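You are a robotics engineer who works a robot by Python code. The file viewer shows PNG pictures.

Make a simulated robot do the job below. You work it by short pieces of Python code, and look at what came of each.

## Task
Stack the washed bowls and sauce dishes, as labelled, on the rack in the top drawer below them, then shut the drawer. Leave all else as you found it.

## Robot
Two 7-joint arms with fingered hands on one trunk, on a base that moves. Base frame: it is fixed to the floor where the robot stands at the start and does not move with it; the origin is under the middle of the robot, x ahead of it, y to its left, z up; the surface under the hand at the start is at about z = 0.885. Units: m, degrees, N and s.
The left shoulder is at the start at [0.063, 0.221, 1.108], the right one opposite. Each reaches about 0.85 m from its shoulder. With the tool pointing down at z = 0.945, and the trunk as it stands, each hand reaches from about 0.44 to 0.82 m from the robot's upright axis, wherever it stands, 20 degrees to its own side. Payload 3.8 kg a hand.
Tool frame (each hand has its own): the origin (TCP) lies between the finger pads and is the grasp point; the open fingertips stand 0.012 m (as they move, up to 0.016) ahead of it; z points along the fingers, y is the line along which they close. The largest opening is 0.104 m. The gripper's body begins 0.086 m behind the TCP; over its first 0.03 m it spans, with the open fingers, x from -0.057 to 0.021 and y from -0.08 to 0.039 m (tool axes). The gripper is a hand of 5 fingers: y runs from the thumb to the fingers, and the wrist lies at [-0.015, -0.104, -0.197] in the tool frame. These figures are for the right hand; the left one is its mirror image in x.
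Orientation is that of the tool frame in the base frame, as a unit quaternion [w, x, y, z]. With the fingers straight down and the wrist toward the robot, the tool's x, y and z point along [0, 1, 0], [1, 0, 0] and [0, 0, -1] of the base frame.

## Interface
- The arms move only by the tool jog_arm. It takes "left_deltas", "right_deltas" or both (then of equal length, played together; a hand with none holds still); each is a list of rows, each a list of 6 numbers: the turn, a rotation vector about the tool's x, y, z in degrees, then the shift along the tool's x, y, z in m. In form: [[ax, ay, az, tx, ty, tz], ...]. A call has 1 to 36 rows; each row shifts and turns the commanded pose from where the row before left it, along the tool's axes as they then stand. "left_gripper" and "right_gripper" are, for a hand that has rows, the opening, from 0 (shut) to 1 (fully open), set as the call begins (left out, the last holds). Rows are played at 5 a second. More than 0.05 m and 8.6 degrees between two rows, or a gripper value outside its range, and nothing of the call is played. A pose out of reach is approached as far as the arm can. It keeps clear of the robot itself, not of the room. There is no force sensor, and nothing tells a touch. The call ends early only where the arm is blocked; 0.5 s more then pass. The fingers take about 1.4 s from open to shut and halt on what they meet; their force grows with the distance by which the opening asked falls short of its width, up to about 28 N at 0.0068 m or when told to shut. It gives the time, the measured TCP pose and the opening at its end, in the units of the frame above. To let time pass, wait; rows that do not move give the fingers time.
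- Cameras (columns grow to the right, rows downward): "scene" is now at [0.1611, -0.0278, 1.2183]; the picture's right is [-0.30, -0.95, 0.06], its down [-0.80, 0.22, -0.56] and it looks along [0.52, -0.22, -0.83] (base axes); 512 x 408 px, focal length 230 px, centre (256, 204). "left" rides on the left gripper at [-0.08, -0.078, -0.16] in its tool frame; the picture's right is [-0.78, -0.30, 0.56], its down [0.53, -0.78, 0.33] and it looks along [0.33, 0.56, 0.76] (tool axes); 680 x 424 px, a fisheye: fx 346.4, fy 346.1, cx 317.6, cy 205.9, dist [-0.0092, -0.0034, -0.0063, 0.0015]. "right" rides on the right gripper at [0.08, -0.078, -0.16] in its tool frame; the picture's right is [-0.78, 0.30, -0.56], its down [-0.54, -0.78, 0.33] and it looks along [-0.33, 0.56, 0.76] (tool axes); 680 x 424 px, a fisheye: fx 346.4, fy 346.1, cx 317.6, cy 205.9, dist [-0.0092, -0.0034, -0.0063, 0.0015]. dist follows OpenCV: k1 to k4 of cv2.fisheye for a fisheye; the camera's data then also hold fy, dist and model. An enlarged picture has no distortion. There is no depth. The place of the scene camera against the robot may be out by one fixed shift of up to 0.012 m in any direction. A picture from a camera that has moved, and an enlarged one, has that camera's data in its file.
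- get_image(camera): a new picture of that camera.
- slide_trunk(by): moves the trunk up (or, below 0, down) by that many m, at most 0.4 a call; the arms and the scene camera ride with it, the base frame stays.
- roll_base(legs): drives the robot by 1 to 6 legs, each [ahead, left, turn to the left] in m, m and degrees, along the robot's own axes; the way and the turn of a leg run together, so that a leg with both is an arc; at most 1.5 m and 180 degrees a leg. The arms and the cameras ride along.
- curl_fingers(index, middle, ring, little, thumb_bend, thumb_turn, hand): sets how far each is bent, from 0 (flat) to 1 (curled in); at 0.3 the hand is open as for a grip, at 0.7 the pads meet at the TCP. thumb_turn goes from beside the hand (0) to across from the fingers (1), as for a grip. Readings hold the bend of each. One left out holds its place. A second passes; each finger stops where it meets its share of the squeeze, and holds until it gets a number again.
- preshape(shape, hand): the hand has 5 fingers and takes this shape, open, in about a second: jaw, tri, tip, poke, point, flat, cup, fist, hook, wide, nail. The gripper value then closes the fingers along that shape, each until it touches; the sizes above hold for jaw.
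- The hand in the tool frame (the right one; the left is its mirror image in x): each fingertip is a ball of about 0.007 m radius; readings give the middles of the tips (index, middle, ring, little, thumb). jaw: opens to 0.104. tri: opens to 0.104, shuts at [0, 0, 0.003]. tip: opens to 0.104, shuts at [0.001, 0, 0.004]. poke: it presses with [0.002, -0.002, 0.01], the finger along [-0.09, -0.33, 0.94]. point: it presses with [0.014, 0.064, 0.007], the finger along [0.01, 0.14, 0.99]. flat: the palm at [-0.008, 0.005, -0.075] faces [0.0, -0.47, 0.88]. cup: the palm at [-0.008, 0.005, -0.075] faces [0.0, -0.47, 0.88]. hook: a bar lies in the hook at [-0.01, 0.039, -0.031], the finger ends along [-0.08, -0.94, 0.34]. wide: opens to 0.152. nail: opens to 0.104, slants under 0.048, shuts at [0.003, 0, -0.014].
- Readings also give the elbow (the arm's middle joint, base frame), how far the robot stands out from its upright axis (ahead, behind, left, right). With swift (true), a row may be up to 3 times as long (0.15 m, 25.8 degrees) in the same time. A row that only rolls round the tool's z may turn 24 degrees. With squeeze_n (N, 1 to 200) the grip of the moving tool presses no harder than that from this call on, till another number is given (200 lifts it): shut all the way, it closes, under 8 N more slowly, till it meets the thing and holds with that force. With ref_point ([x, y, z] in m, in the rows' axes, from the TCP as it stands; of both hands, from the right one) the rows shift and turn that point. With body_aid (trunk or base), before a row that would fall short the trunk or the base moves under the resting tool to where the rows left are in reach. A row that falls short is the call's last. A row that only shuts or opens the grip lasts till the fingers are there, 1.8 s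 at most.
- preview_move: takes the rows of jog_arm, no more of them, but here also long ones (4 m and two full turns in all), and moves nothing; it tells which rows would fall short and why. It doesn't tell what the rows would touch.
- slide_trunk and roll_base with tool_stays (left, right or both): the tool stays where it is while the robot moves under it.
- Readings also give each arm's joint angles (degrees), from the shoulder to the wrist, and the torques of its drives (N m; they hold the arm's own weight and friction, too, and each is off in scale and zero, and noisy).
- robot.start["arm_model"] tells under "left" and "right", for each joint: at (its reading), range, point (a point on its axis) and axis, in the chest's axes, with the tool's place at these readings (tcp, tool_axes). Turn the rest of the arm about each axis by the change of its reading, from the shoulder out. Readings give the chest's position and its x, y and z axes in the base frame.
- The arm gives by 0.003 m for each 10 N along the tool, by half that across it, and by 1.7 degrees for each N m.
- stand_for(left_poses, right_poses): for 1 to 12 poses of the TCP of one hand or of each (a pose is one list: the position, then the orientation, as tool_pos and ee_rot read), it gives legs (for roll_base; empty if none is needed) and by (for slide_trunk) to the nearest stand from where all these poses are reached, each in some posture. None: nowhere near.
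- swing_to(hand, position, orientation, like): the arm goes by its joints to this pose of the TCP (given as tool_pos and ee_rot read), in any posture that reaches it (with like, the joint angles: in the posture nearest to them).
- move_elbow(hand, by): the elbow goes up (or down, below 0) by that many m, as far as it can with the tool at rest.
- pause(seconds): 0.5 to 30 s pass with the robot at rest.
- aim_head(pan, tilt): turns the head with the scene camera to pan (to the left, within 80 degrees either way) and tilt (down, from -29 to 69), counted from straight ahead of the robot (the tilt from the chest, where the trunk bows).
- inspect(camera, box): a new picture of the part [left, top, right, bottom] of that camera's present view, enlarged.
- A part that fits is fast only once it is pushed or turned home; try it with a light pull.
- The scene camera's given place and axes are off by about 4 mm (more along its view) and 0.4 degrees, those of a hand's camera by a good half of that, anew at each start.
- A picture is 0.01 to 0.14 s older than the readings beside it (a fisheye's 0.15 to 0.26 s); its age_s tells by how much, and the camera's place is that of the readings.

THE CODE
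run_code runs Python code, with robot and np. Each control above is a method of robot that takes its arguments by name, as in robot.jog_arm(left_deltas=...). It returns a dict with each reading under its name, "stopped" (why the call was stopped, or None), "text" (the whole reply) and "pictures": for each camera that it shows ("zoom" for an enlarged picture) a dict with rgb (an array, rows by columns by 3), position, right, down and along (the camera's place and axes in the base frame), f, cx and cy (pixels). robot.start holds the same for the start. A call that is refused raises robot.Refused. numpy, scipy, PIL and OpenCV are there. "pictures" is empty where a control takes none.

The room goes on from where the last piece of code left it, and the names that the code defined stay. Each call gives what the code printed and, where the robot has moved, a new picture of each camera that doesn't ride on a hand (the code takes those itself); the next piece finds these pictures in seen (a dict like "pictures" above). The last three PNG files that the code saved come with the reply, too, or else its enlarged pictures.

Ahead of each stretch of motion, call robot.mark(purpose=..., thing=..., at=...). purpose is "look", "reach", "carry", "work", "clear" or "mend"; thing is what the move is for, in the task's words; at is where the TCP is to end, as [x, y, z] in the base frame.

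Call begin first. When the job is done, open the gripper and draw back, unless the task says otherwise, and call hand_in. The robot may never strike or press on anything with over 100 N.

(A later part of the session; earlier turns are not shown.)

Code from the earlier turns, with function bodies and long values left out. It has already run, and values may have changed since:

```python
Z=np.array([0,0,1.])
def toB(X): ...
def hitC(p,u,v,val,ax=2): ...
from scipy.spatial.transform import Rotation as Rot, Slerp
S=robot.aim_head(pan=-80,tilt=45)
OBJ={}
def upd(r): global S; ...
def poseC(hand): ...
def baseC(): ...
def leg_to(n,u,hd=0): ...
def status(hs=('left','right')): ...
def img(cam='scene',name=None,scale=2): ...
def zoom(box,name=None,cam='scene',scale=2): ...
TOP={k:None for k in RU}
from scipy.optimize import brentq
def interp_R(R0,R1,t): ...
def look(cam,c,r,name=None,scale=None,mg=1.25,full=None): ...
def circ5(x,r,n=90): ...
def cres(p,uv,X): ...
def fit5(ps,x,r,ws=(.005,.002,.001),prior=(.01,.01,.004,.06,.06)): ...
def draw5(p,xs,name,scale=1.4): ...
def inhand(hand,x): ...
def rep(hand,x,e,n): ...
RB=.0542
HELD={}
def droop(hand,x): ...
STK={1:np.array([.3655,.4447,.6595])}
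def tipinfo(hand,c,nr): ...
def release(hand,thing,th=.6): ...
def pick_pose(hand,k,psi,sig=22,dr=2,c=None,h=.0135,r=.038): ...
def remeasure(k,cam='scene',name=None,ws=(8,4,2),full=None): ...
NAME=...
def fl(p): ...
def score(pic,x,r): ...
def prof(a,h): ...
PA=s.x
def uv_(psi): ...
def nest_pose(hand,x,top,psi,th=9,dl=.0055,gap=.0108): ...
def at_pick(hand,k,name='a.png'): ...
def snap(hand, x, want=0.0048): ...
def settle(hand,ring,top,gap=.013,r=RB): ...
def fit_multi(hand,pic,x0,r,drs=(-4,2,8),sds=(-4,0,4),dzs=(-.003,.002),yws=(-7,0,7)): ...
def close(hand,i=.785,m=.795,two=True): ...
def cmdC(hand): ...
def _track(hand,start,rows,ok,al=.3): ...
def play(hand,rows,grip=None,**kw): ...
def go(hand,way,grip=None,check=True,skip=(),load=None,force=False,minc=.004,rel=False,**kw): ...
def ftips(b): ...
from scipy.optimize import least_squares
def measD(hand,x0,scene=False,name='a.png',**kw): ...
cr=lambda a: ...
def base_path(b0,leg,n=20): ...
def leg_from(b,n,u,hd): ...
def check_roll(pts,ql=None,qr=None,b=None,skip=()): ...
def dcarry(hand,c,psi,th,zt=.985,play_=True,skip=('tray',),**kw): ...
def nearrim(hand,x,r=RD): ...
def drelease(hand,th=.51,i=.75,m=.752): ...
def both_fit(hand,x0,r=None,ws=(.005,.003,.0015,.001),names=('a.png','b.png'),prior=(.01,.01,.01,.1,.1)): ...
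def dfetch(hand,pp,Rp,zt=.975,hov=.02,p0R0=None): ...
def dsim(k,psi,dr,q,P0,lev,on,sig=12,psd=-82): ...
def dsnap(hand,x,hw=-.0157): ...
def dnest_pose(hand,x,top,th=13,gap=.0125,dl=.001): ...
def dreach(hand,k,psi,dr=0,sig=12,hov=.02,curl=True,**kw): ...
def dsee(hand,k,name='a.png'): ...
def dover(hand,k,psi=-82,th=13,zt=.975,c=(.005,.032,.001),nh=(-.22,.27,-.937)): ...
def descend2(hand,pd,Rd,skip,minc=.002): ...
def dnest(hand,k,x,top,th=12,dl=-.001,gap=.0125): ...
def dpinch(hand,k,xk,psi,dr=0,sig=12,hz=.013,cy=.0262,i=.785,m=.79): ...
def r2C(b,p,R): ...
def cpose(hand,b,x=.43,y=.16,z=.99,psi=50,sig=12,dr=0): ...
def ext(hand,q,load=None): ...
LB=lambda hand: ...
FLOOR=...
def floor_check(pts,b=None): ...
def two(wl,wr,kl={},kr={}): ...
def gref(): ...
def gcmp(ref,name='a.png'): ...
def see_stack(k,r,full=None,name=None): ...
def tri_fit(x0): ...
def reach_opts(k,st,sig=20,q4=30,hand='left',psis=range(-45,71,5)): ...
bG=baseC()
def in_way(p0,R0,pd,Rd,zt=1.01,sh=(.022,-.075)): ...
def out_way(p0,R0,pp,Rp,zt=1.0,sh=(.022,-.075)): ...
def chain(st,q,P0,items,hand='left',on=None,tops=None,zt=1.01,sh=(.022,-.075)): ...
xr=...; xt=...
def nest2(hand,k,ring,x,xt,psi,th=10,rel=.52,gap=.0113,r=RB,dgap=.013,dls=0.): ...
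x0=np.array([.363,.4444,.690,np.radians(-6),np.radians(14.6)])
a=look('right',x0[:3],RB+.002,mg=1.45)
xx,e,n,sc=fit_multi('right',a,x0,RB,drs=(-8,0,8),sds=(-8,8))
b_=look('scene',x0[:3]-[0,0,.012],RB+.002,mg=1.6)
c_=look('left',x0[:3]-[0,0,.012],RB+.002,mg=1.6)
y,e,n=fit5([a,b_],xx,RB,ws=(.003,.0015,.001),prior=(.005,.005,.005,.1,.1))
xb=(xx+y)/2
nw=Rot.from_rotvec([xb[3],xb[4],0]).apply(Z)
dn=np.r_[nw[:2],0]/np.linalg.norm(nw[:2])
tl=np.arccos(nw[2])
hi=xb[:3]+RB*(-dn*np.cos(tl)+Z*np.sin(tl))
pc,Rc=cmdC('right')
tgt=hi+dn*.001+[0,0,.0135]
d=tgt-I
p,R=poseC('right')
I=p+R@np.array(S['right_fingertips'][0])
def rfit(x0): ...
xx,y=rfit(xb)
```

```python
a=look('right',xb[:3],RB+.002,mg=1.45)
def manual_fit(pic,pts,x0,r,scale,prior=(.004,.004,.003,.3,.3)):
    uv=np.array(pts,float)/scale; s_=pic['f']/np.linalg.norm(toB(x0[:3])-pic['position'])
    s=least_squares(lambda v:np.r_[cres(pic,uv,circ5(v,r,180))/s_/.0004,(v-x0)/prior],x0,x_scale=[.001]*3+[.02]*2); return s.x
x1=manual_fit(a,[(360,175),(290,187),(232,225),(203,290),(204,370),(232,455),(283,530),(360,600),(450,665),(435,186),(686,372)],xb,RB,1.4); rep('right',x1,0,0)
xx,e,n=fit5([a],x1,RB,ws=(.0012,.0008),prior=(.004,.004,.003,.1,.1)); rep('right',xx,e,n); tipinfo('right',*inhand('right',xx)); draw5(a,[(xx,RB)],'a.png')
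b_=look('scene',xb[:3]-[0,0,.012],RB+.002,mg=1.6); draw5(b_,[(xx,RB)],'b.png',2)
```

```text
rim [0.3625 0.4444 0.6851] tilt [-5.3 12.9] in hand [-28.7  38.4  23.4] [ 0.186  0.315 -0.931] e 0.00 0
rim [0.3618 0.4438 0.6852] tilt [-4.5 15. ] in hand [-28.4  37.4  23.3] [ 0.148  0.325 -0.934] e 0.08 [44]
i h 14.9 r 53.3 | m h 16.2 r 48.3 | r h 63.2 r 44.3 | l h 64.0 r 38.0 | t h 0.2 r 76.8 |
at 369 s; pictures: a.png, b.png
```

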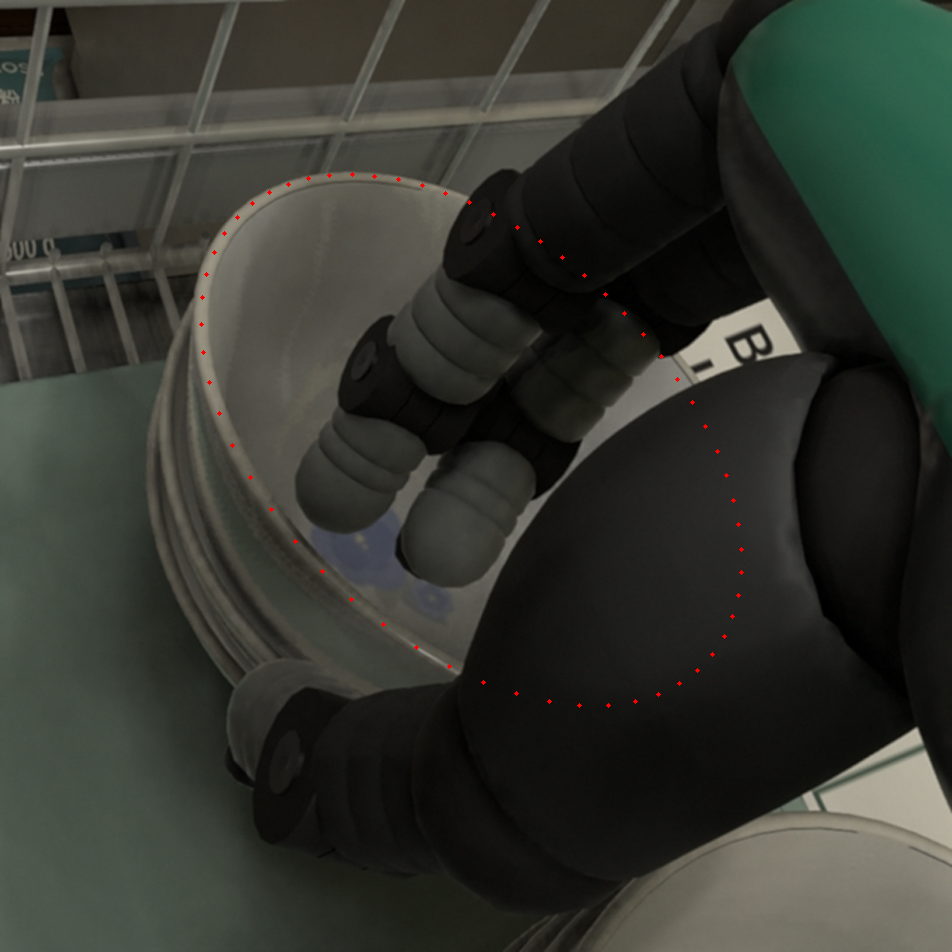

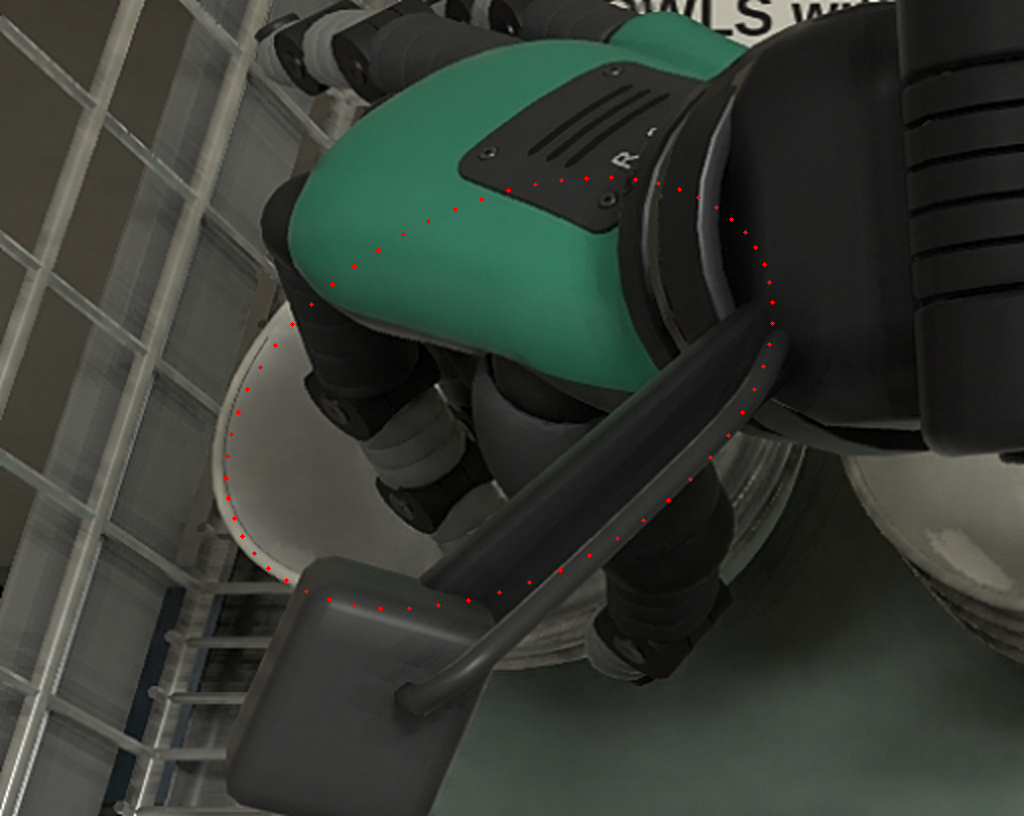

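```python
p,R=poseC('right'); pc,Rc=cmdC('right'); I=p+R@np.array(S['right_fingertips'][0]); Ic=pc+Rc@np.array(S['right_fingertips'][0]); print(I,Ic)
tgt=np.array([.3152,.4268,.6972]); d=tgt-(I+Ic)/2
go('right',[(pc+d,Rc)],skip=('s1','tray'),v=.005,v0=.005,v1=.002,acc=.003,minc=.003)
p,R=poseC('right'); print('index',p+R@np.array(S['right_fingertips'][0]),S['right_bend'])
x0=np.array([.365,.4455,.6865,0,np.radians(3)]); a=look('right',x0[:3],RB+.002,mg=1.45); xx,e,n,sc=fit_multi('right',a,x0,RB,drs=(-4,0,6),sds=(-6,6),yws=(-3,3)); print('score %.0f'%sc,end=' '); rep('right',xx,e,n); tipinfo('right',*inhand('right',xx)); draw5(a,[(xx,RB)],'a.png')
b_=look('scene',x0[:3]-[0,0,.012],RB+.002,mg=1.6); draw5(b_,[(xx,RB)],'b.png',2)
```

```text
[0.3183 0.4251 0.7139] [0.3188 0.4251 0.7153]
  rows 5 clear 26 panel sph 17 row 4 | load 9000 None None| err 0.0 | lim j2 29 | dq 1 | q [  68.    6. -101.   91.   34.  -35.   57.] elb [ 0.29 -0.04  0.95]
index [0.3146 0.4282 0.697 ] [0.73, 0.74, 0.0, 0.0, 0.51, 1.0]
score 35 rim [0.3686 0.4501 0.6768] tilt [4.2 1.7] in hand [-31.   47.6  13.9] [ 0.257  0.072 -0.964] e 0.04 [43]
i h 20.2 r 58.3 | m h 19.6 r 52.6 | r h 39.6 r 49.4 | l h 44.4 r 41.9 | t h 12.1 r 84.4 |
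at 371 s; pictures: scene, a.png, b.png
```

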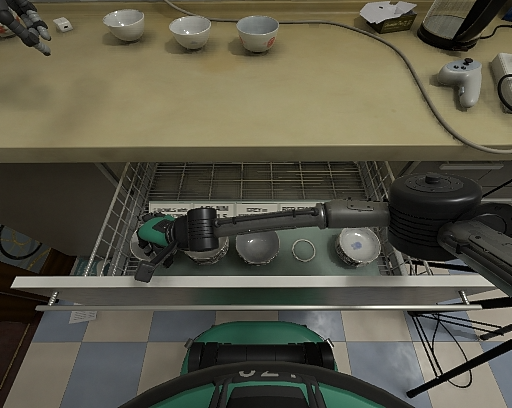

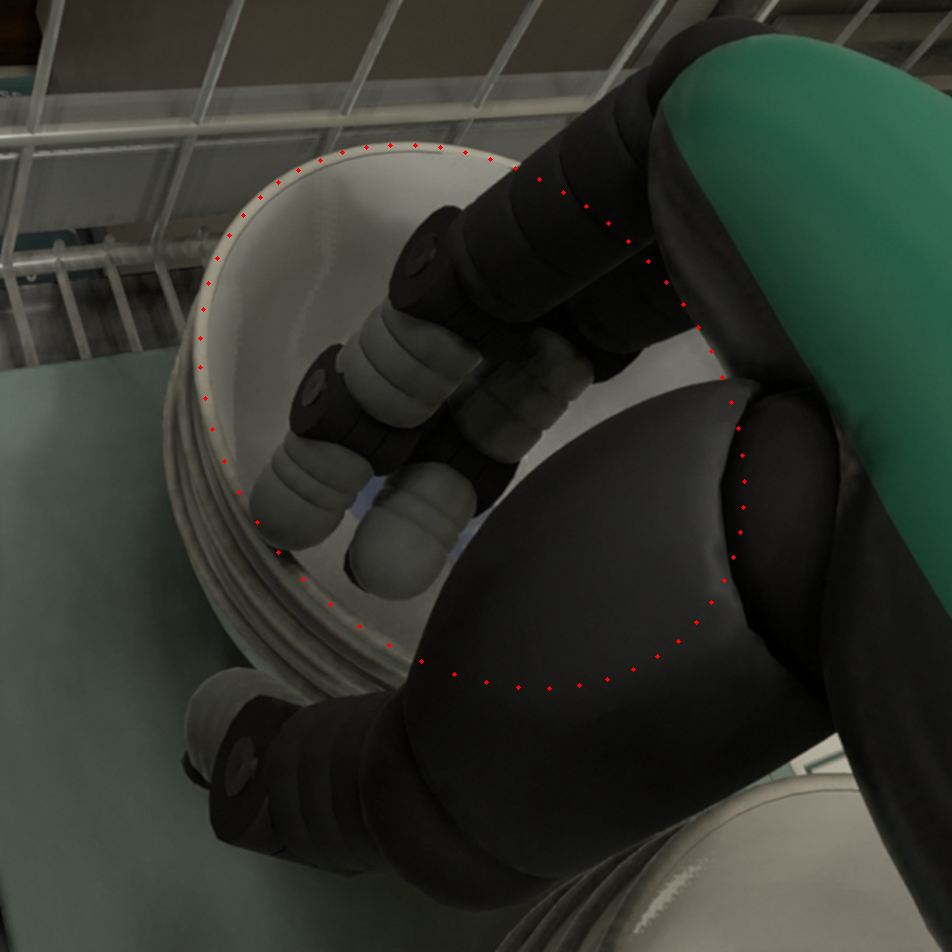

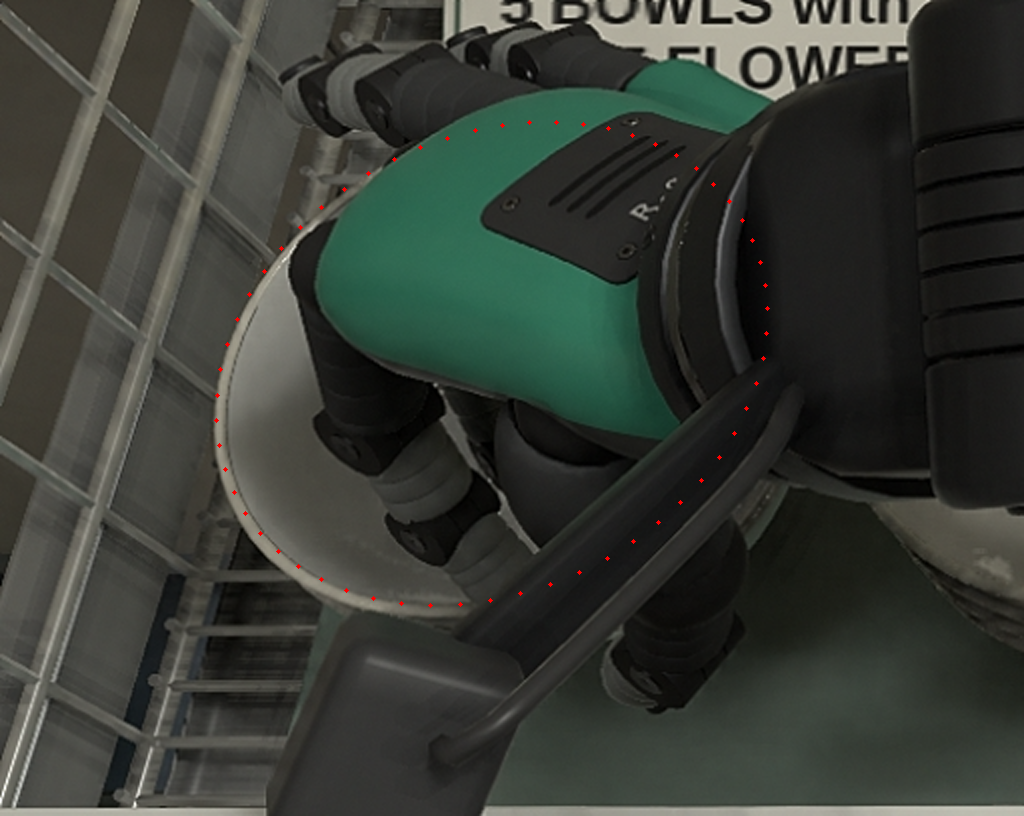

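```python
pc,Rc=cmdC('right'); robot.mark(purpose='clear',thing='bowl with blue flower',at=fl(pc+[.02,-.06,.1]))
go('right',[(pc+[0,0,.03],Rc,.02),(pc+[.025,-.075,.11],Rc)],skip=('s1','tray'),v=.03,v0=.008,v1=.01,minc=.003)
STK[1]=np.array([.365,.4455,.6865]); TOP[1]=.687; HELD.pop('right',None)
def lev(cam,k,r=RB,name='a.png'):
    z=look(cam,STK[k][:3],r+.002,mg=1.4); best=None
    for tx in (-5,0,5):
        for ty in (-5,0,5):
            try: xx,e,n=fit5([z],np.r_[STK[k][:3],np.radians([tx,ty])],r,ws=(.004,.002,.001),prior=(.005,.005,.004,.1,.1))
            except Exception: continue
            sc=score(z,xx,r)
            if best is None or sc>best[0]: best=(sc,xx,e,n)
    sc,xx,e,n=best; draw5(z,[(xx,r)],name,2 if cam=='scene' else 1.4); print(cam,k,xx[:3],'tilt',np.degrees(xx[3:]).round(1),'score %.0f e %.2f'%(sc,e),n); return xx
lev('right',1); lev('scene',1,name='b.png')
```

```text
rows 7 clear 31 panel sph 17 row 0 | load 9000 None None| err 0.1 | lim j2 29 | dq 5 | q [ 81.  23. -96. 112.  49. -41.  53.] elb [ 0.31 -0.12  1.02]
   track right [-0.7 -2.4 -0.6] [ 0.24 -0.18  0.  ]
right 1 [0.3658 0.4424 0.6882] tilt [-0.8  1.8] score 44 e 0.11 [64]
scene 1 [0.3617 0.4409 0.6943] tilt [-0.1  3.3] score 46 e 0.11 [59]
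at 373 s; pictures: scene, a.png, b.png
```

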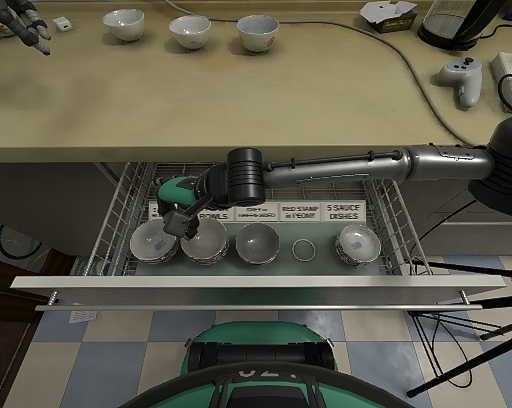

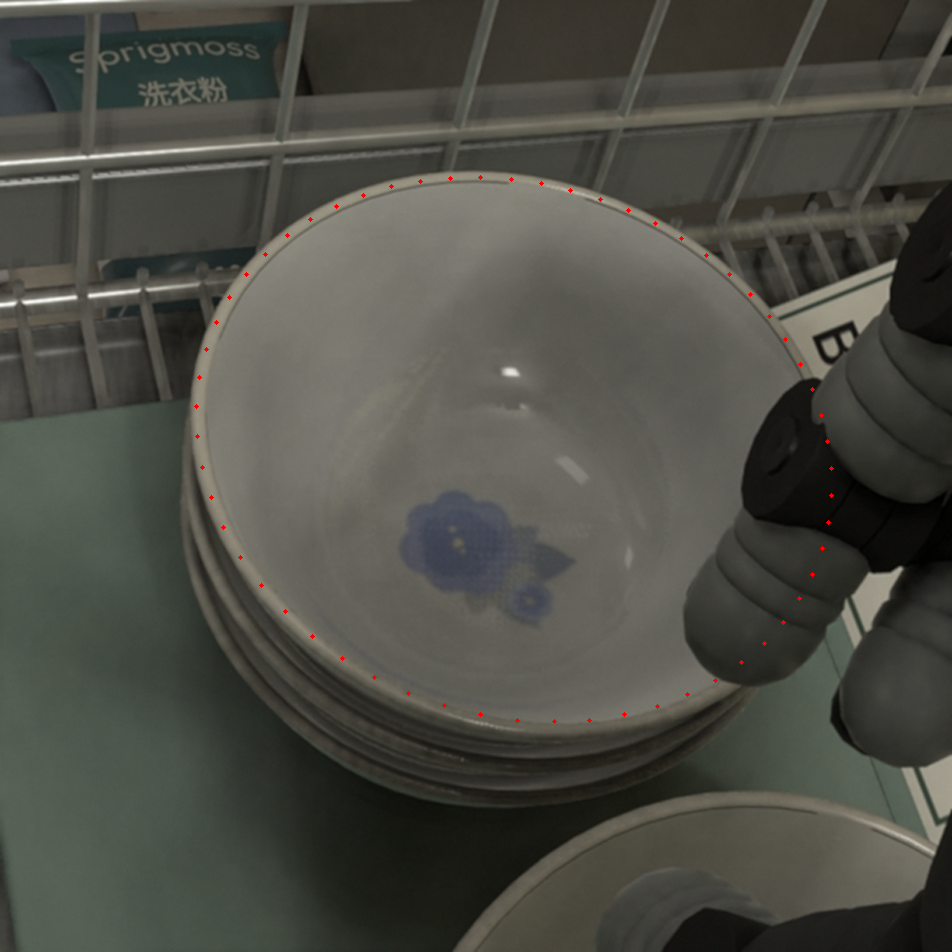

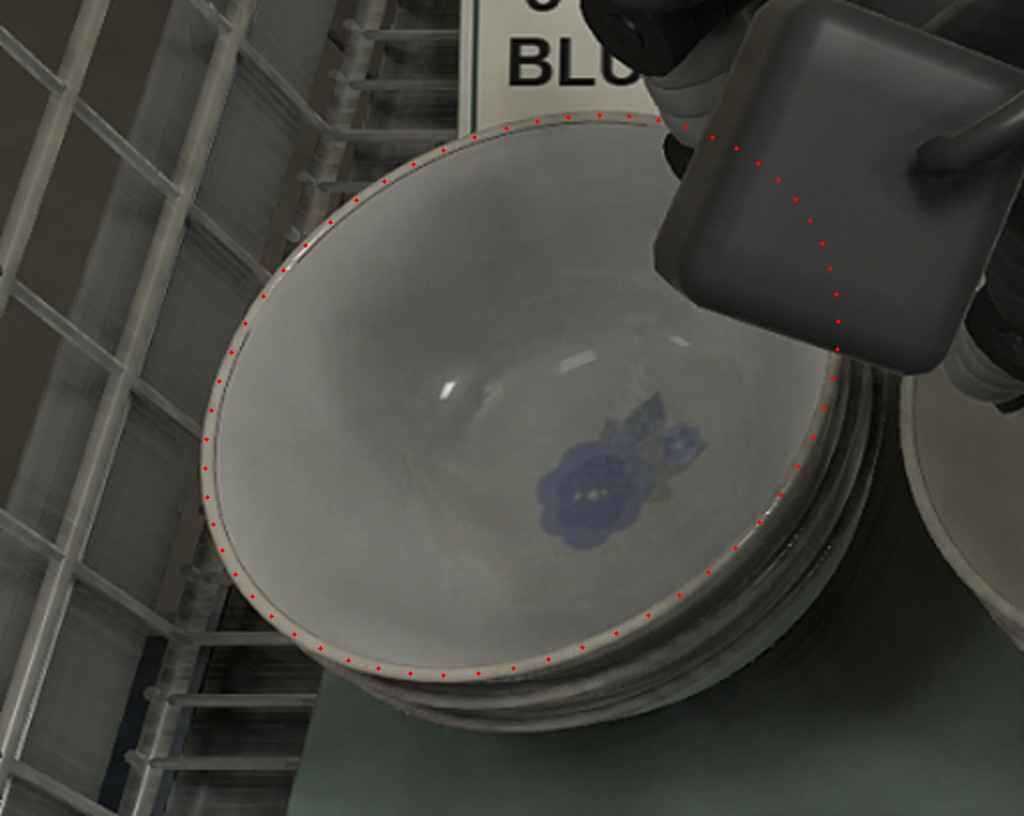

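```python
STK[1]=np.array([.3655,.4445,.6865])
p0,R0=cmdC('right'); pk,Rk=cpose('right',bG,.41,.30,.98,25,sig=15,dr=3); print(pk)
robot.mark(purpose='clear',thing='bowl with blue flower',at=fl(pk))
go('right',[(np.array([.365,.27,.93]),interp_R(R0,Rk,.1),.08),(pk,Rk)],skip=('tray',),v0=.012,v=.048)
upd(robot.aim_head(pan=55,tilt=44)); status(); full=img('scene','a.png',2); print(S['stands out'])
```

```text
[ 0.3946 -0.1203  0.98  ]
  rows 15 clear 24 counter sph 38 row 2 | load 9000 None None| err 0.1 | lim j4 7 | dq 10 | q [101. 103. -81. 127. 110. -58.   1.] elb [ 0.01 -0.33  1.11]
   track right [1.7 2.  0.4] [-0.06 -0.17  0.14]
t 377.9 base [-0.014   0.1816 -0.2589] chest [0.0085 0.1828 1.1141] stopped None
left [0.6193 0.571  1.0192] y [0.96 0.28 0.05] z [ 0.14 -0.32 -0.94] open 0.0163 q [75.7, 65.2, -41.9, 85.7, 72.2, -69.9, 35.5] elb [0.185 0.66  1.067]
right [ 0.3963 -0.1182  0.9804] y [0.91 0.41 0.05] z [-0.06  0.25 -0.97] open 0.0176 q [97.9, 103.1, -77.2, 126.9, 110.5, -57.5, 1.7] elb [ 0.011 -0.33   1.117]
[0.727, 0.367, 0.546, 0.577]
at 378 s; pictures: scene, a.png
```

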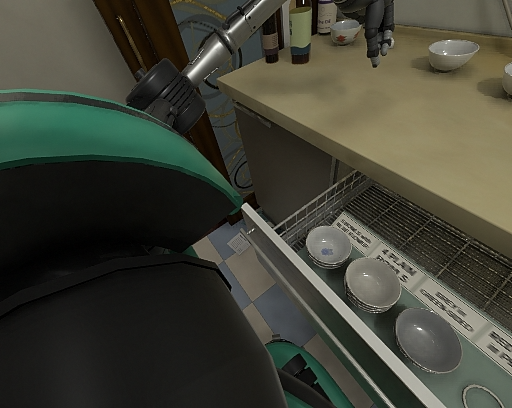

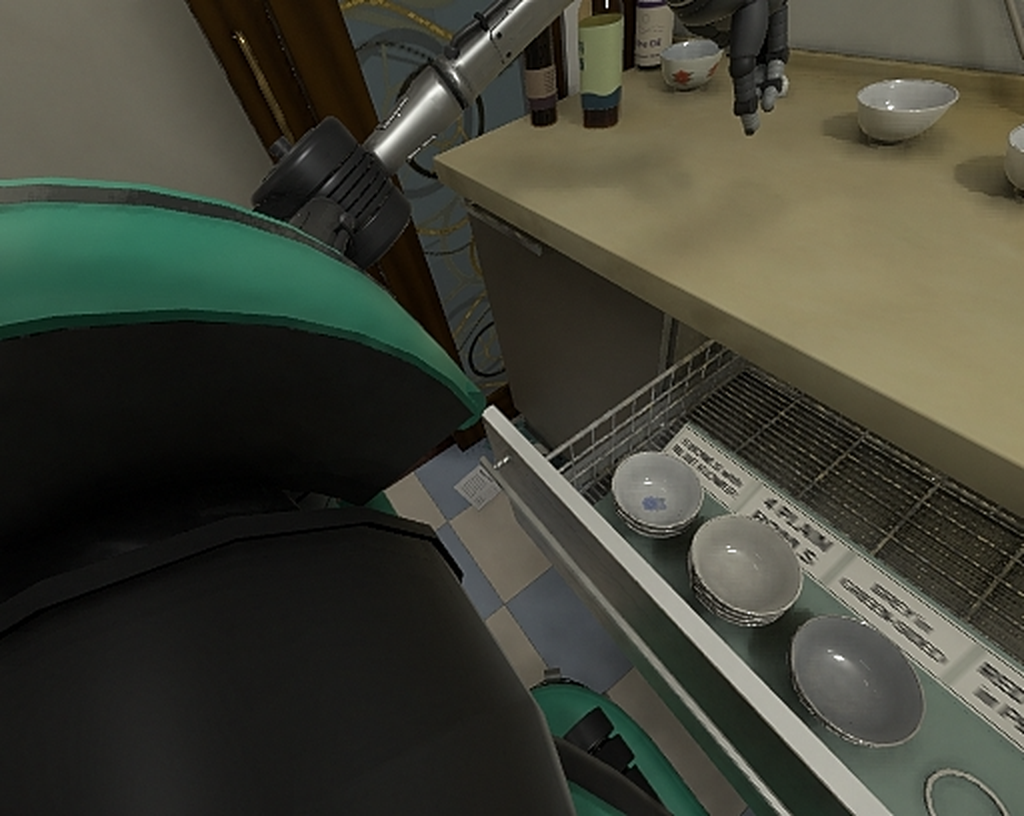

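```python
for nm,(u,v) in dict(p1=(455,485),p2=(482,460),p3=(503,487),p4=(478,510),doorfoot=(465,448),sill=(410,472),sill2=(390,484),bag=(525,425)).items(): print(nm,hitC(full,u/2,v/2,0).round(3))
zoom([180,190,290,290],'a.png')
FLOOR.update(paper1=tuple(hitC(full,227.5,242.5,0)[:2]),paper2=tuple(hitC(full,239,255,0)[:2]),door0=(.3,1.16),door1=(.1,1.16),door2=(-.1,1.16),door3=(-.25,1.16))
for route in ([(-.11,.50,-45),(-.025,.75,-66)],[(-.10,.62,-66),(-.025,.75,-66)],[(-.025,.75,-66)]):
    floor_check(route); check_roll(route); print()
```

```text
p1 [0.232 1.084 0.   ]
p2 [0.35  1.105 0.   ]
p3 [0.345 0.977 0.   ]
p4 [0.242 0.962 0.   ]
doorfoot [0.332 1.183 0.   ]
sill [0.141 1.226 0.   ]
sill2 [0.068 1.23  0.   ]
bag [0.54  1.124 0.   ]
(-0.11, 0.5, -45) {}
(-0.025, 0.75, -66) {'paper1': 0.08, 'paper2': 0.04, 'door0': 0.17, 'door1': -0.01, 'door2': 0.06, 'door3': 0.12}
[ -0.217   0.264 -44.741] drawer margin 9 {'left': (118, 'Bf2', np.int64(35)), 'right': (110, 'counter', np.int64(35))}
[ -0.159   0.213 -21.   ] drawer margin 5 {'left': (116, 'counter', np.int64(4)), 'right': (235, 'bar', np.int64(35))}

(-0.1, 0.62, -66) {'paper2': 0.16, 'door1': 0.13, 'door2': 0.14}
(-0.025, 0.75, -66) {'paper1': 0.08, 'paper2': 0.04, 'door0': 0.17, 'door1': -0.01, 'door2': 0.06, 'door3': 0.12}
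[ -0.329   0.338 -65.741] drawer margin 9 {'left': (124, 'Bf2', np.int64(35)), 'right': (110, 'counter', np.int64(35))}
[-0.088  0.121  0.   ] drawer margin 5 {'left': (116, 'counter', np.int64(4)), 'right': (328, 'bar', np.int64(35))}

(-0.025, 0.75, -66) {'paper1': 0.08, 'paper2': 0.04, 'door0': 0.17, 'door1': -0.01, 'door2': 0.06, 'door3': 0.12}
[ -0.338   0.497 -65.741] drawer margin 5 {'left': (116, 'counter', np.int64(4)), 'right': (110, 'counter', np.int64(35))}
at 378 s; pictures: a.png
```

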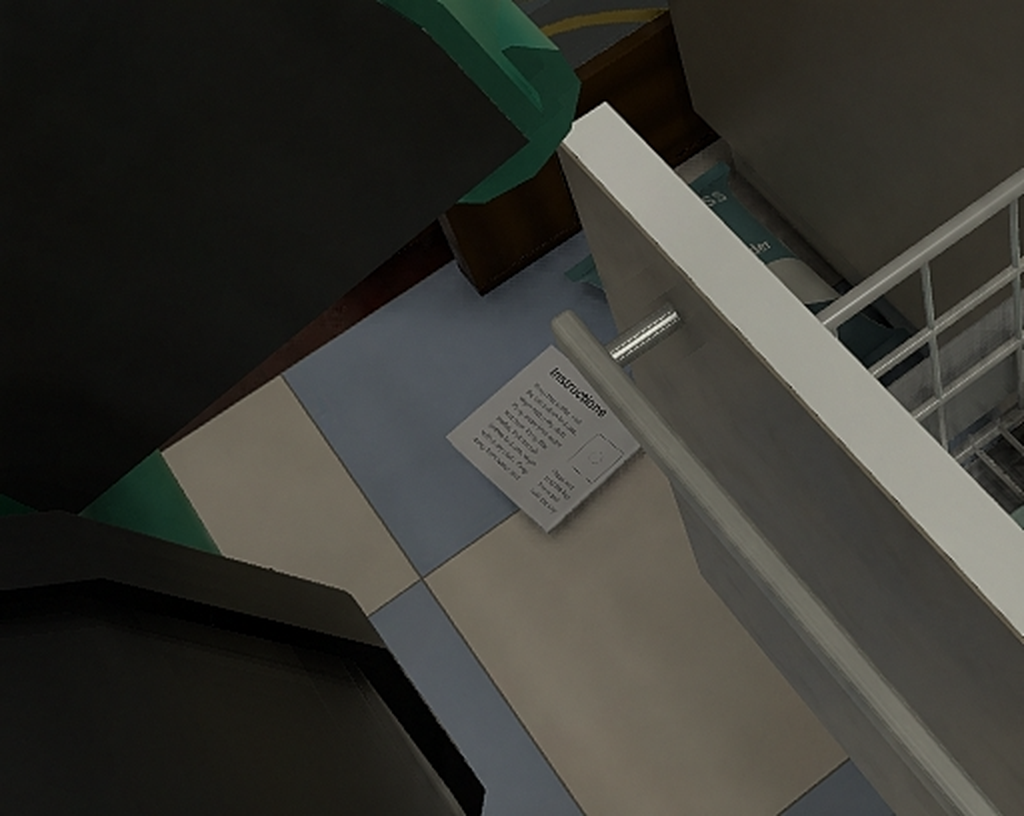

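```python
robot.mark(purpose='reach',thing='bowl with blue flower',at=fl(pick_pose('left','Wb',0,20,3)[0]))
upd(robot.roll_base(legs=[leg_to(-.027,.75,-66)])); upd(robot.aim_head(pan=48,tilt=36)); status()
full=img('scene','a.png',2)
for k in ('Wb','Bf2','Red','fu'):
    xx=remeasure(k,full=full,name={'Wb':'b.png','Red':'c.png'}.get(k))
    if xx is not None and np.linalg.norm(xx[:2]-OBJ[k][:2])<.008: OBJ[k][:2]=xx[:2]
```

```text
t 383.2 base [ -0.0293   0.7545 -66.2589] chest [-0.0226  0.7343  1.114 ] stopped None
left [0.5789 0.3316 1.0185] y [ 0.64 -0.77  0.05] z [-0.23 -0.25 -0.94] open 0.0163 q [75.6, 65.3, -41.9, 85.7, 72.2, -69.8, 35.4] elb [0.483 0.766 1.069]
right [-0.14    0.2584  0.9817] y [ 0.74 -0.67  0.05] z [ 0.21  0.16 -0.96] open 0.0176 q [97.9, 103.1, -77.2, 126.9, 110.5, -57.5, 1.7] elb [-0.494  0.526  1.114]
Wb scene [0.9206 0.5575] was [0.9208 0.559 ] d [-0.2 -1.5] e 0.55 [79]
Bf2 scene [0.8716 0.3642] was [0.8723 0.3655] d [-0.7 -1.4] e 0.47 [86]
Red scene [0.958  0.9464] was [0.9584 0.9481] d [-0.4 -1.7] e 0.66 [29]
fu scene [0.8569 0.1837] was [0.8566 0.1846] d [ 0.4 -0.9] e 0.34 [38]
at 383 s; pictures: scene, a.png, b.png, c.png
```

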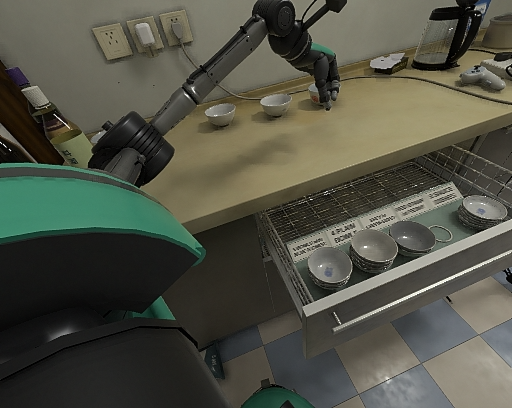

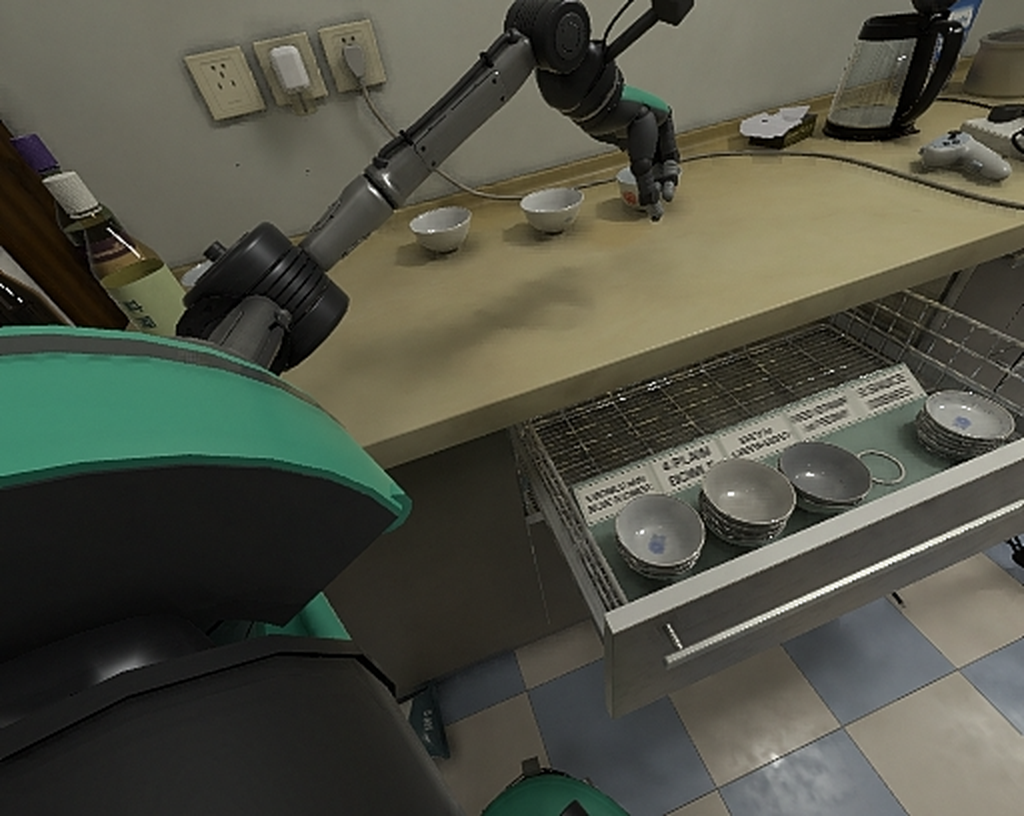

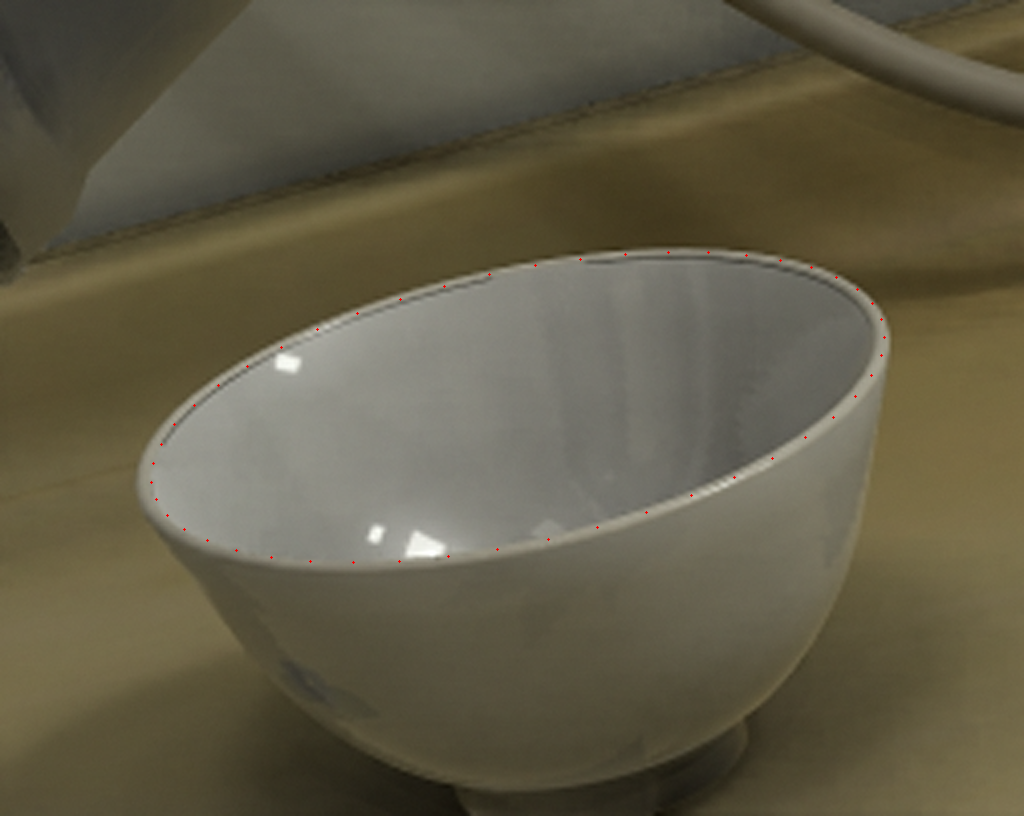

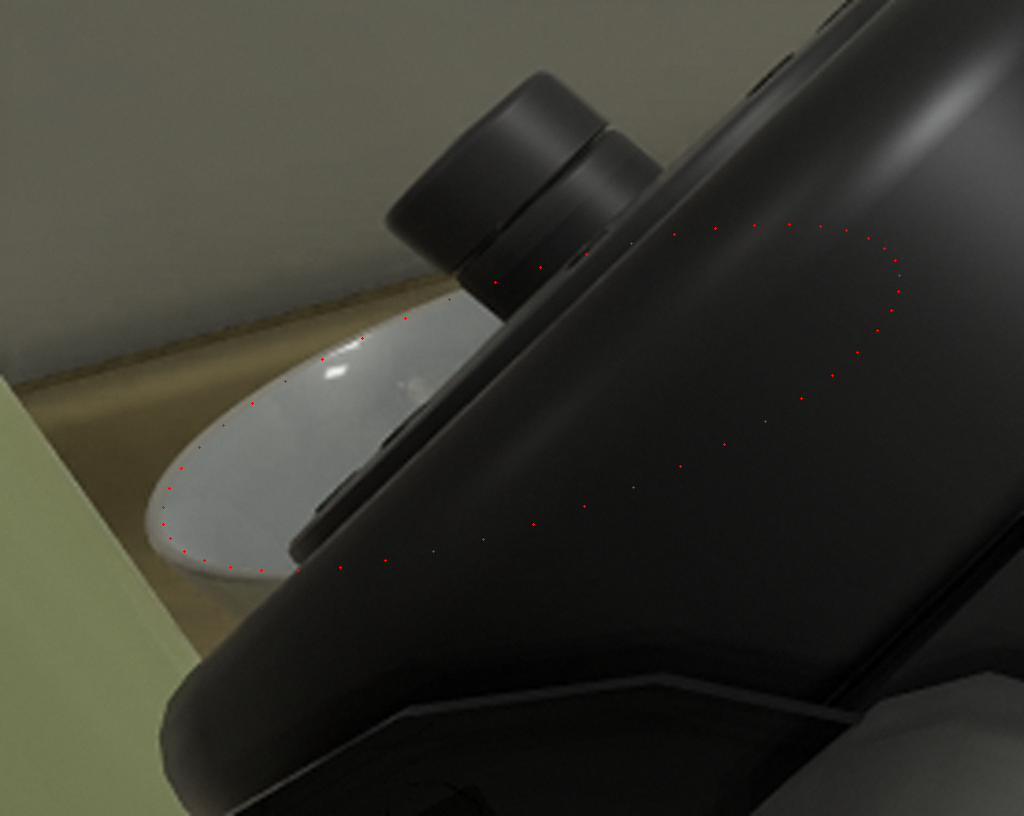

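```python
OBJ['Red'][:2]=[.9583,.9475]; bD=baseC()
for k in ('Wb','Bf2','Red'): print(k,reach_opts(k,bD,q4=28))
for psi,dr in ((-10,9),(-10,11)):
    chain(bD,np.array(S['left_joint angles']),cmdC('left'),[('Bf2',psi,dr,20,1,.6865,-62),('Wb',0,3,20,1,.6995,-62),('Red',50,7,20,None,0,0)],sh=(.022,-.09))
for nm,(u,v) in dict(cord1=(420,157),cord2=(480,195),cord3=(520,198),plug=(355,65),charger=(290,70)).items(): print(nm,hitC(full,u/2,v/2,1.03,0).round(3),hitC(full,u/2,v/2,.89).round(3))
```

```text
Wb (3, (5, 45, 26), (-15, 35))
Bf2 (11, (-10, 31, 22), (-15, 0))
Red (5, (50, 31, 19), (50, 50))
Bf2 fetch  rows 11 clear 23 counter sph 28 row 10 | load 9000 None None| err 0.2 | lim j4 23 | dq 15 | q [ 87.  45. -47.  25.  46. -46.  40.] elb [0.46 0.66 1.08]
   carry  rows 23 clear 16 sideL sph 26 row 22 | load 14 s2 22| err 0.1 | lim j4 9 | dq 19 | q [ 31.  82. -68. 127.  -9. -31. 109.] elb [0.47 0.87 1.05]
        sw 102
Wb fetch  rows 24 clear 19 sideL sph 26 row 0 | load 9000 None None| err 0.1 | lim j4 10 | dq 14 | q [ 70.  70. -40.  43.  59. -54.  42.] elb [0.49 0.79 1.07]
   carry  rows 24 clear 23 counter sph 38 row 17 | load 16 s2 23| err 0.1 | lim j4 9 | dq 13 | q [ 32.  83. -64. 128.  11. -32.  94.] elb [0.47 0.87 1.05]
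        sw 100
Red fetch  rows 29 clear 22 counter sph 38 row 5 | load 9000 None None| err 0.1 | lim j4 7 | dq 16 | q [ 53.  94. -56.  35.  68. -49.  78.] elb [0.47 0.89 1.12]
Bf2 fetch  rows 11 clear 22 counter sph 28 row 10 | load 9000 None None| err 0.2 | lim j4 29 | dq 13 | q [ 84.  48. -47.  31.  44. -46.  44.] elb [0.47 0.68 1.07]
   carry  rows 23 clear 15 sideL sph 26 row 22 | load 15 s2 22| err 0.1 | lim j4 9 | dq 17 | q [ 31.  82. -69. 127. -15. -31. 114.] elb [0.47 0.87 1.05]
        sw 103
Wb fetch  rows 24 clear 17 sideL sph 26 row 0 | load 9000 None None| err 0.1 | lim j4 9 | dq 15 | q [ 70.  70. -40.  43.  59. -54.  42.] elb [0.49 0.79 1.07]
   carry  rows 24 clear 23 counter sph 38 row 17 | load 16 s2 23| err 0.1 | lim j4 9 | dq 13 | q [ 32.  83. -64. 128.  11. -32.  94.] elb [0.47 0.87 1.05]
        sw 100
Red fetch  rows 29 clear 22 counter sph 38 row 5 | load 9000 None None| err 0.1 | lim j4 7 | dq 16 | q [ 53.  94. -56.  35.  68. -49.  78.] elb [0.47 0.89 1.12]
cord1 [1.03  0.553 1.019] [1.588 0.49  0.89 ]
cord2 [1.03  0.455 0.928] [1.145 0.431 0.89 ]
cord3 [1.03  0.374 0.902] [1.063 0.364 0.89 ]
plug [1.03  0.617 1.167] [4.802 0.449 0.89 ]
charger [1.03  0.714 1.178] [5.68 0.99 0.89]
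at 383 s; pictures: none, as the robot has not moved
```

```python
def grab2(hand,k,psi,dr,way_fn,sig=20,h=.0108,r=.035,preset=False,skip=(),do_close=True):
    pp,Rp=pick_pose(hand,k,psi,sig,dr,h=h,r=r); want=Rp.T@(OBJ[k][:3]-pp); robot.mark(purpose='reach',thing=NAME[k],at=fl(pp))
    if not go(hand,way_fn(pp,Rp),skip=(k,'tray')+skip,v1=.004,v0=.01,minc=.002): return None,False
    if preset: upd(robot.curl_fingers(hand=hand,index=.735,middle=.745,thumb_bend=.5))
    status([hand]); print(S[hand+'_bend']); xk=at_pick(hand,k); c,nr=inhand(hand,xk); d=c-want; d2=inhand(hand,np.r_[OBJ[k][:3],0,0])[0]-want
    print('off',(d*1000).round(1),'by map',(d2*1000).round(1),'tilt',np.degrees(xk[3:]).round(1)); dm=np.r_[(d[:2]+d2[:2])/2,d2[2]]
    if do_close and -.0035<dm[1]<.0022 and abs(dm[0])<.005 and abs(dm[2])<.003 and np.degrees(np.hypot(*xk[3:]))<3: close(hand,two=False); return xk,True
    print('NOT CLOSED'); globals()['OFF']=dm; return xk,False
xk,ok=grab2('left','Bf2',-10,10,lambda pp,Rp:[(np.r_[pp[:2]-[.005,0],1.0],Rp,.035),(pp,Rp)],r=.0358,preset=True)
if ok: xk=at_pick('left','Bf2','b.png'); print(np.degrees(xk[3:]).round(1))
```

```text
rows 11 clear 22 counter sph 28 row 10 | load 9000 None None| err 0.2 | lim j4 23 | dq 15 | q [ 87.  45. -47.  25.  45. -45.  40.] elb [0.46 0.66 1.07]
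   track left [-3.3 -4.6  1.1] [ 0.03 -0.15 -0.31]
t 387.6 base [ -0.0293   0.7545 -66.2589] chest [-0.0226  0.7343  1.114 ] stopped None
left [0.8369 0.3585 0.9243] y [ 0.97 -0.18  0.17] z [ 0.09 -0.37 -0.93] open 0.0198 q [84.8, 45.7, -43.0, 28.3, 41.9, -46.6, 41.4] elb [0.463 0.667 1.07 ]
[0.73, 0.74, 0.0, 0.01, 0.48, 1.0]
Bf2 seen [0.8699 0.3674 0.9374] d [-1.7  3.2 -3.6] e 0.06 [57] in hand [ 11.   32.6 -12.4]
i h -10.1 r 37.5 | m h -12.9 r 32.2 | r h 12.5 r 68.0 | l h 14.6 r 63.7 | t h -20.4 r 65.6 | 
off [ 9.2 -0.5  1.5] by map [ 5.5  2.3 -0.5] tilt [-0.4 -1.5]
NOT CLOSED
at 388 s; pictures: scene, a.png
```

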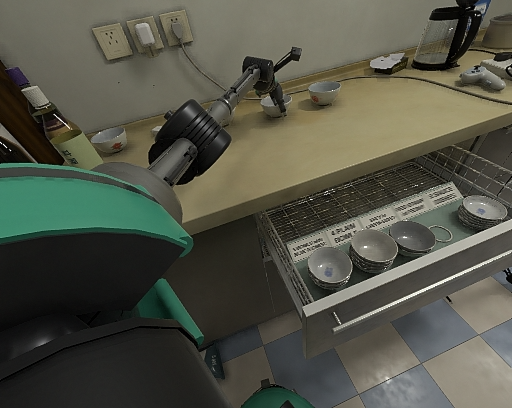

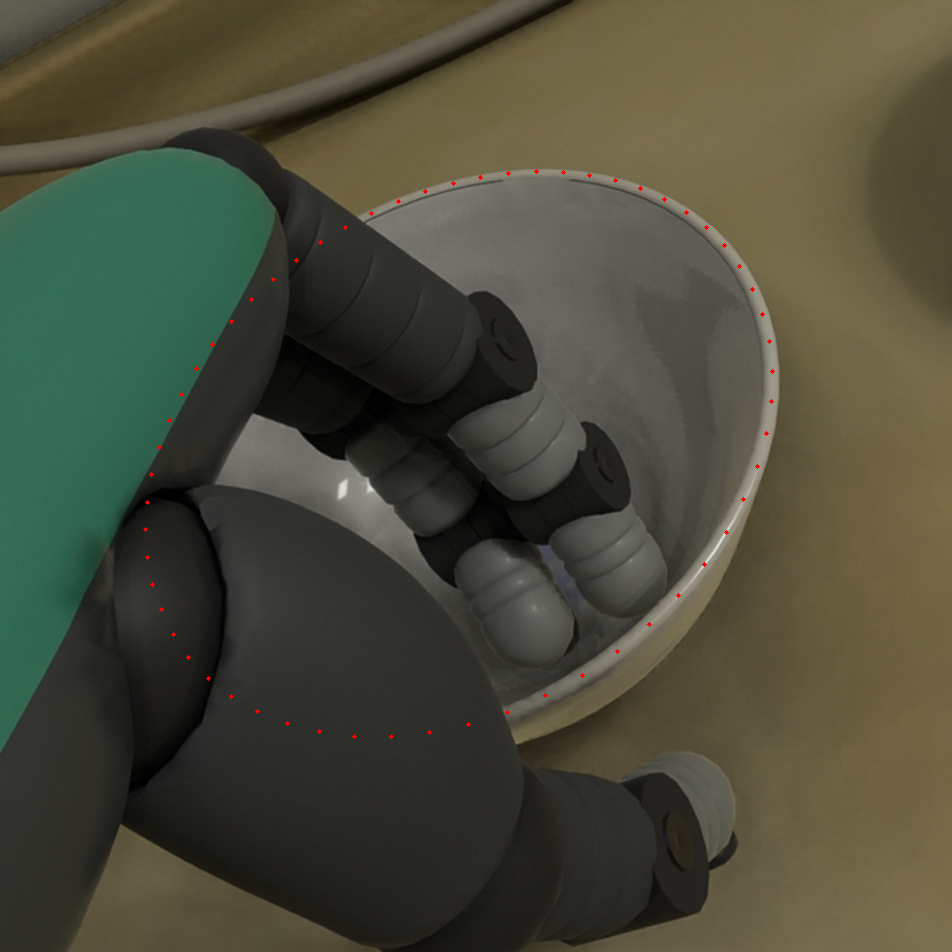

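```python
print(OFF)
status()
```

```text
[ 0.0073  0.0009 -0.0005]
t 387.6 base [ -0.0293   0.7545 -66.2589] chest [-0.0226  0.7343  1.114 ] stopped None
left [0.8369 0.3585 0.9243] y [ 0.97 -0.18  0.17] z [ 0.09 -0.37 -0.93] open 0.0198 q [84.8, 45.7, -43.0, 28.3, 41.9, -46.6, 41.4] elb [0.463 0.667 1.07 ]
right [-0.14    0.2584  0.9817] y [ 0.74 -0.67  0.05] z [ 0.21  0.16 -0.96] open 0.0176 q [97.9, 103.1, -77.2, 126.9, 110.5, -57.5, 1.7] elb [-0.494  0.526  1.114]
at 388 s; pictures: none, as the robot has not moved
```

```python
pp,Rp=pick_pose('left','Bf2',-10,20,10,h=.0108,r=.035); want=Rp.T@(OBJ['Bf2'][:3]-pp)
robot.mark(purpose='reach',thing=NAME['Bf2'],at=fl(poseC('left')[0]+poseC('left')[1]@OFF))
play('left',[[0,0,0,*(OFF*[.5,.5,0])],[0,0,0,*(OFF*[.5,.5,0])],[0]*6])
status(['left']); xk=at_pick('left','Bf2'); c,nr=inhand('left',xk); d=c-want; d2=inhand('left',np.r_[OBJ['Bf2'][:3],0,0])[0]-want
print('off',(d*1000).round(1),'by map',(d2*1000).round(1),'tilt',np.degrees(xk[3:]).round(1), want)
```

```text
t 388.3 base [ -0.0293   0.7545 -66.2589] chest [-0.0225  0.7344  1.114 ] stopped None
left [0.8385 0.3662 0.9198] y [ 0.97 -0.18  0.17] z [ 0.09 -0.37 -0.93] open 0.0198 q [83.2, 47.1, -42.6, 30.3, 42.5, -46.7, 41.8] elb [0.466 0.673 1.064]
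Bf2 seen [0.8676 0.3697 0.9399] d [-4.   5.5 -1.1] e 0.06 [58] in hand [  2.8  31.  -17.2]
i h -17.7 r 32.0 | m h -20.5 r 29.2 | r h 6.6 r 72.7 | l h 8.0 r 69.9 | t h -28.7 r 61.3 | 
off [ 1.1 -1.3 -3.3] by map [-3.4  3.7 -1.9] tilt [ 0.3 -0.4] [ 0.0017  0.0323 -0.014 ]
at 388 s; pictures: scene, a.png
```

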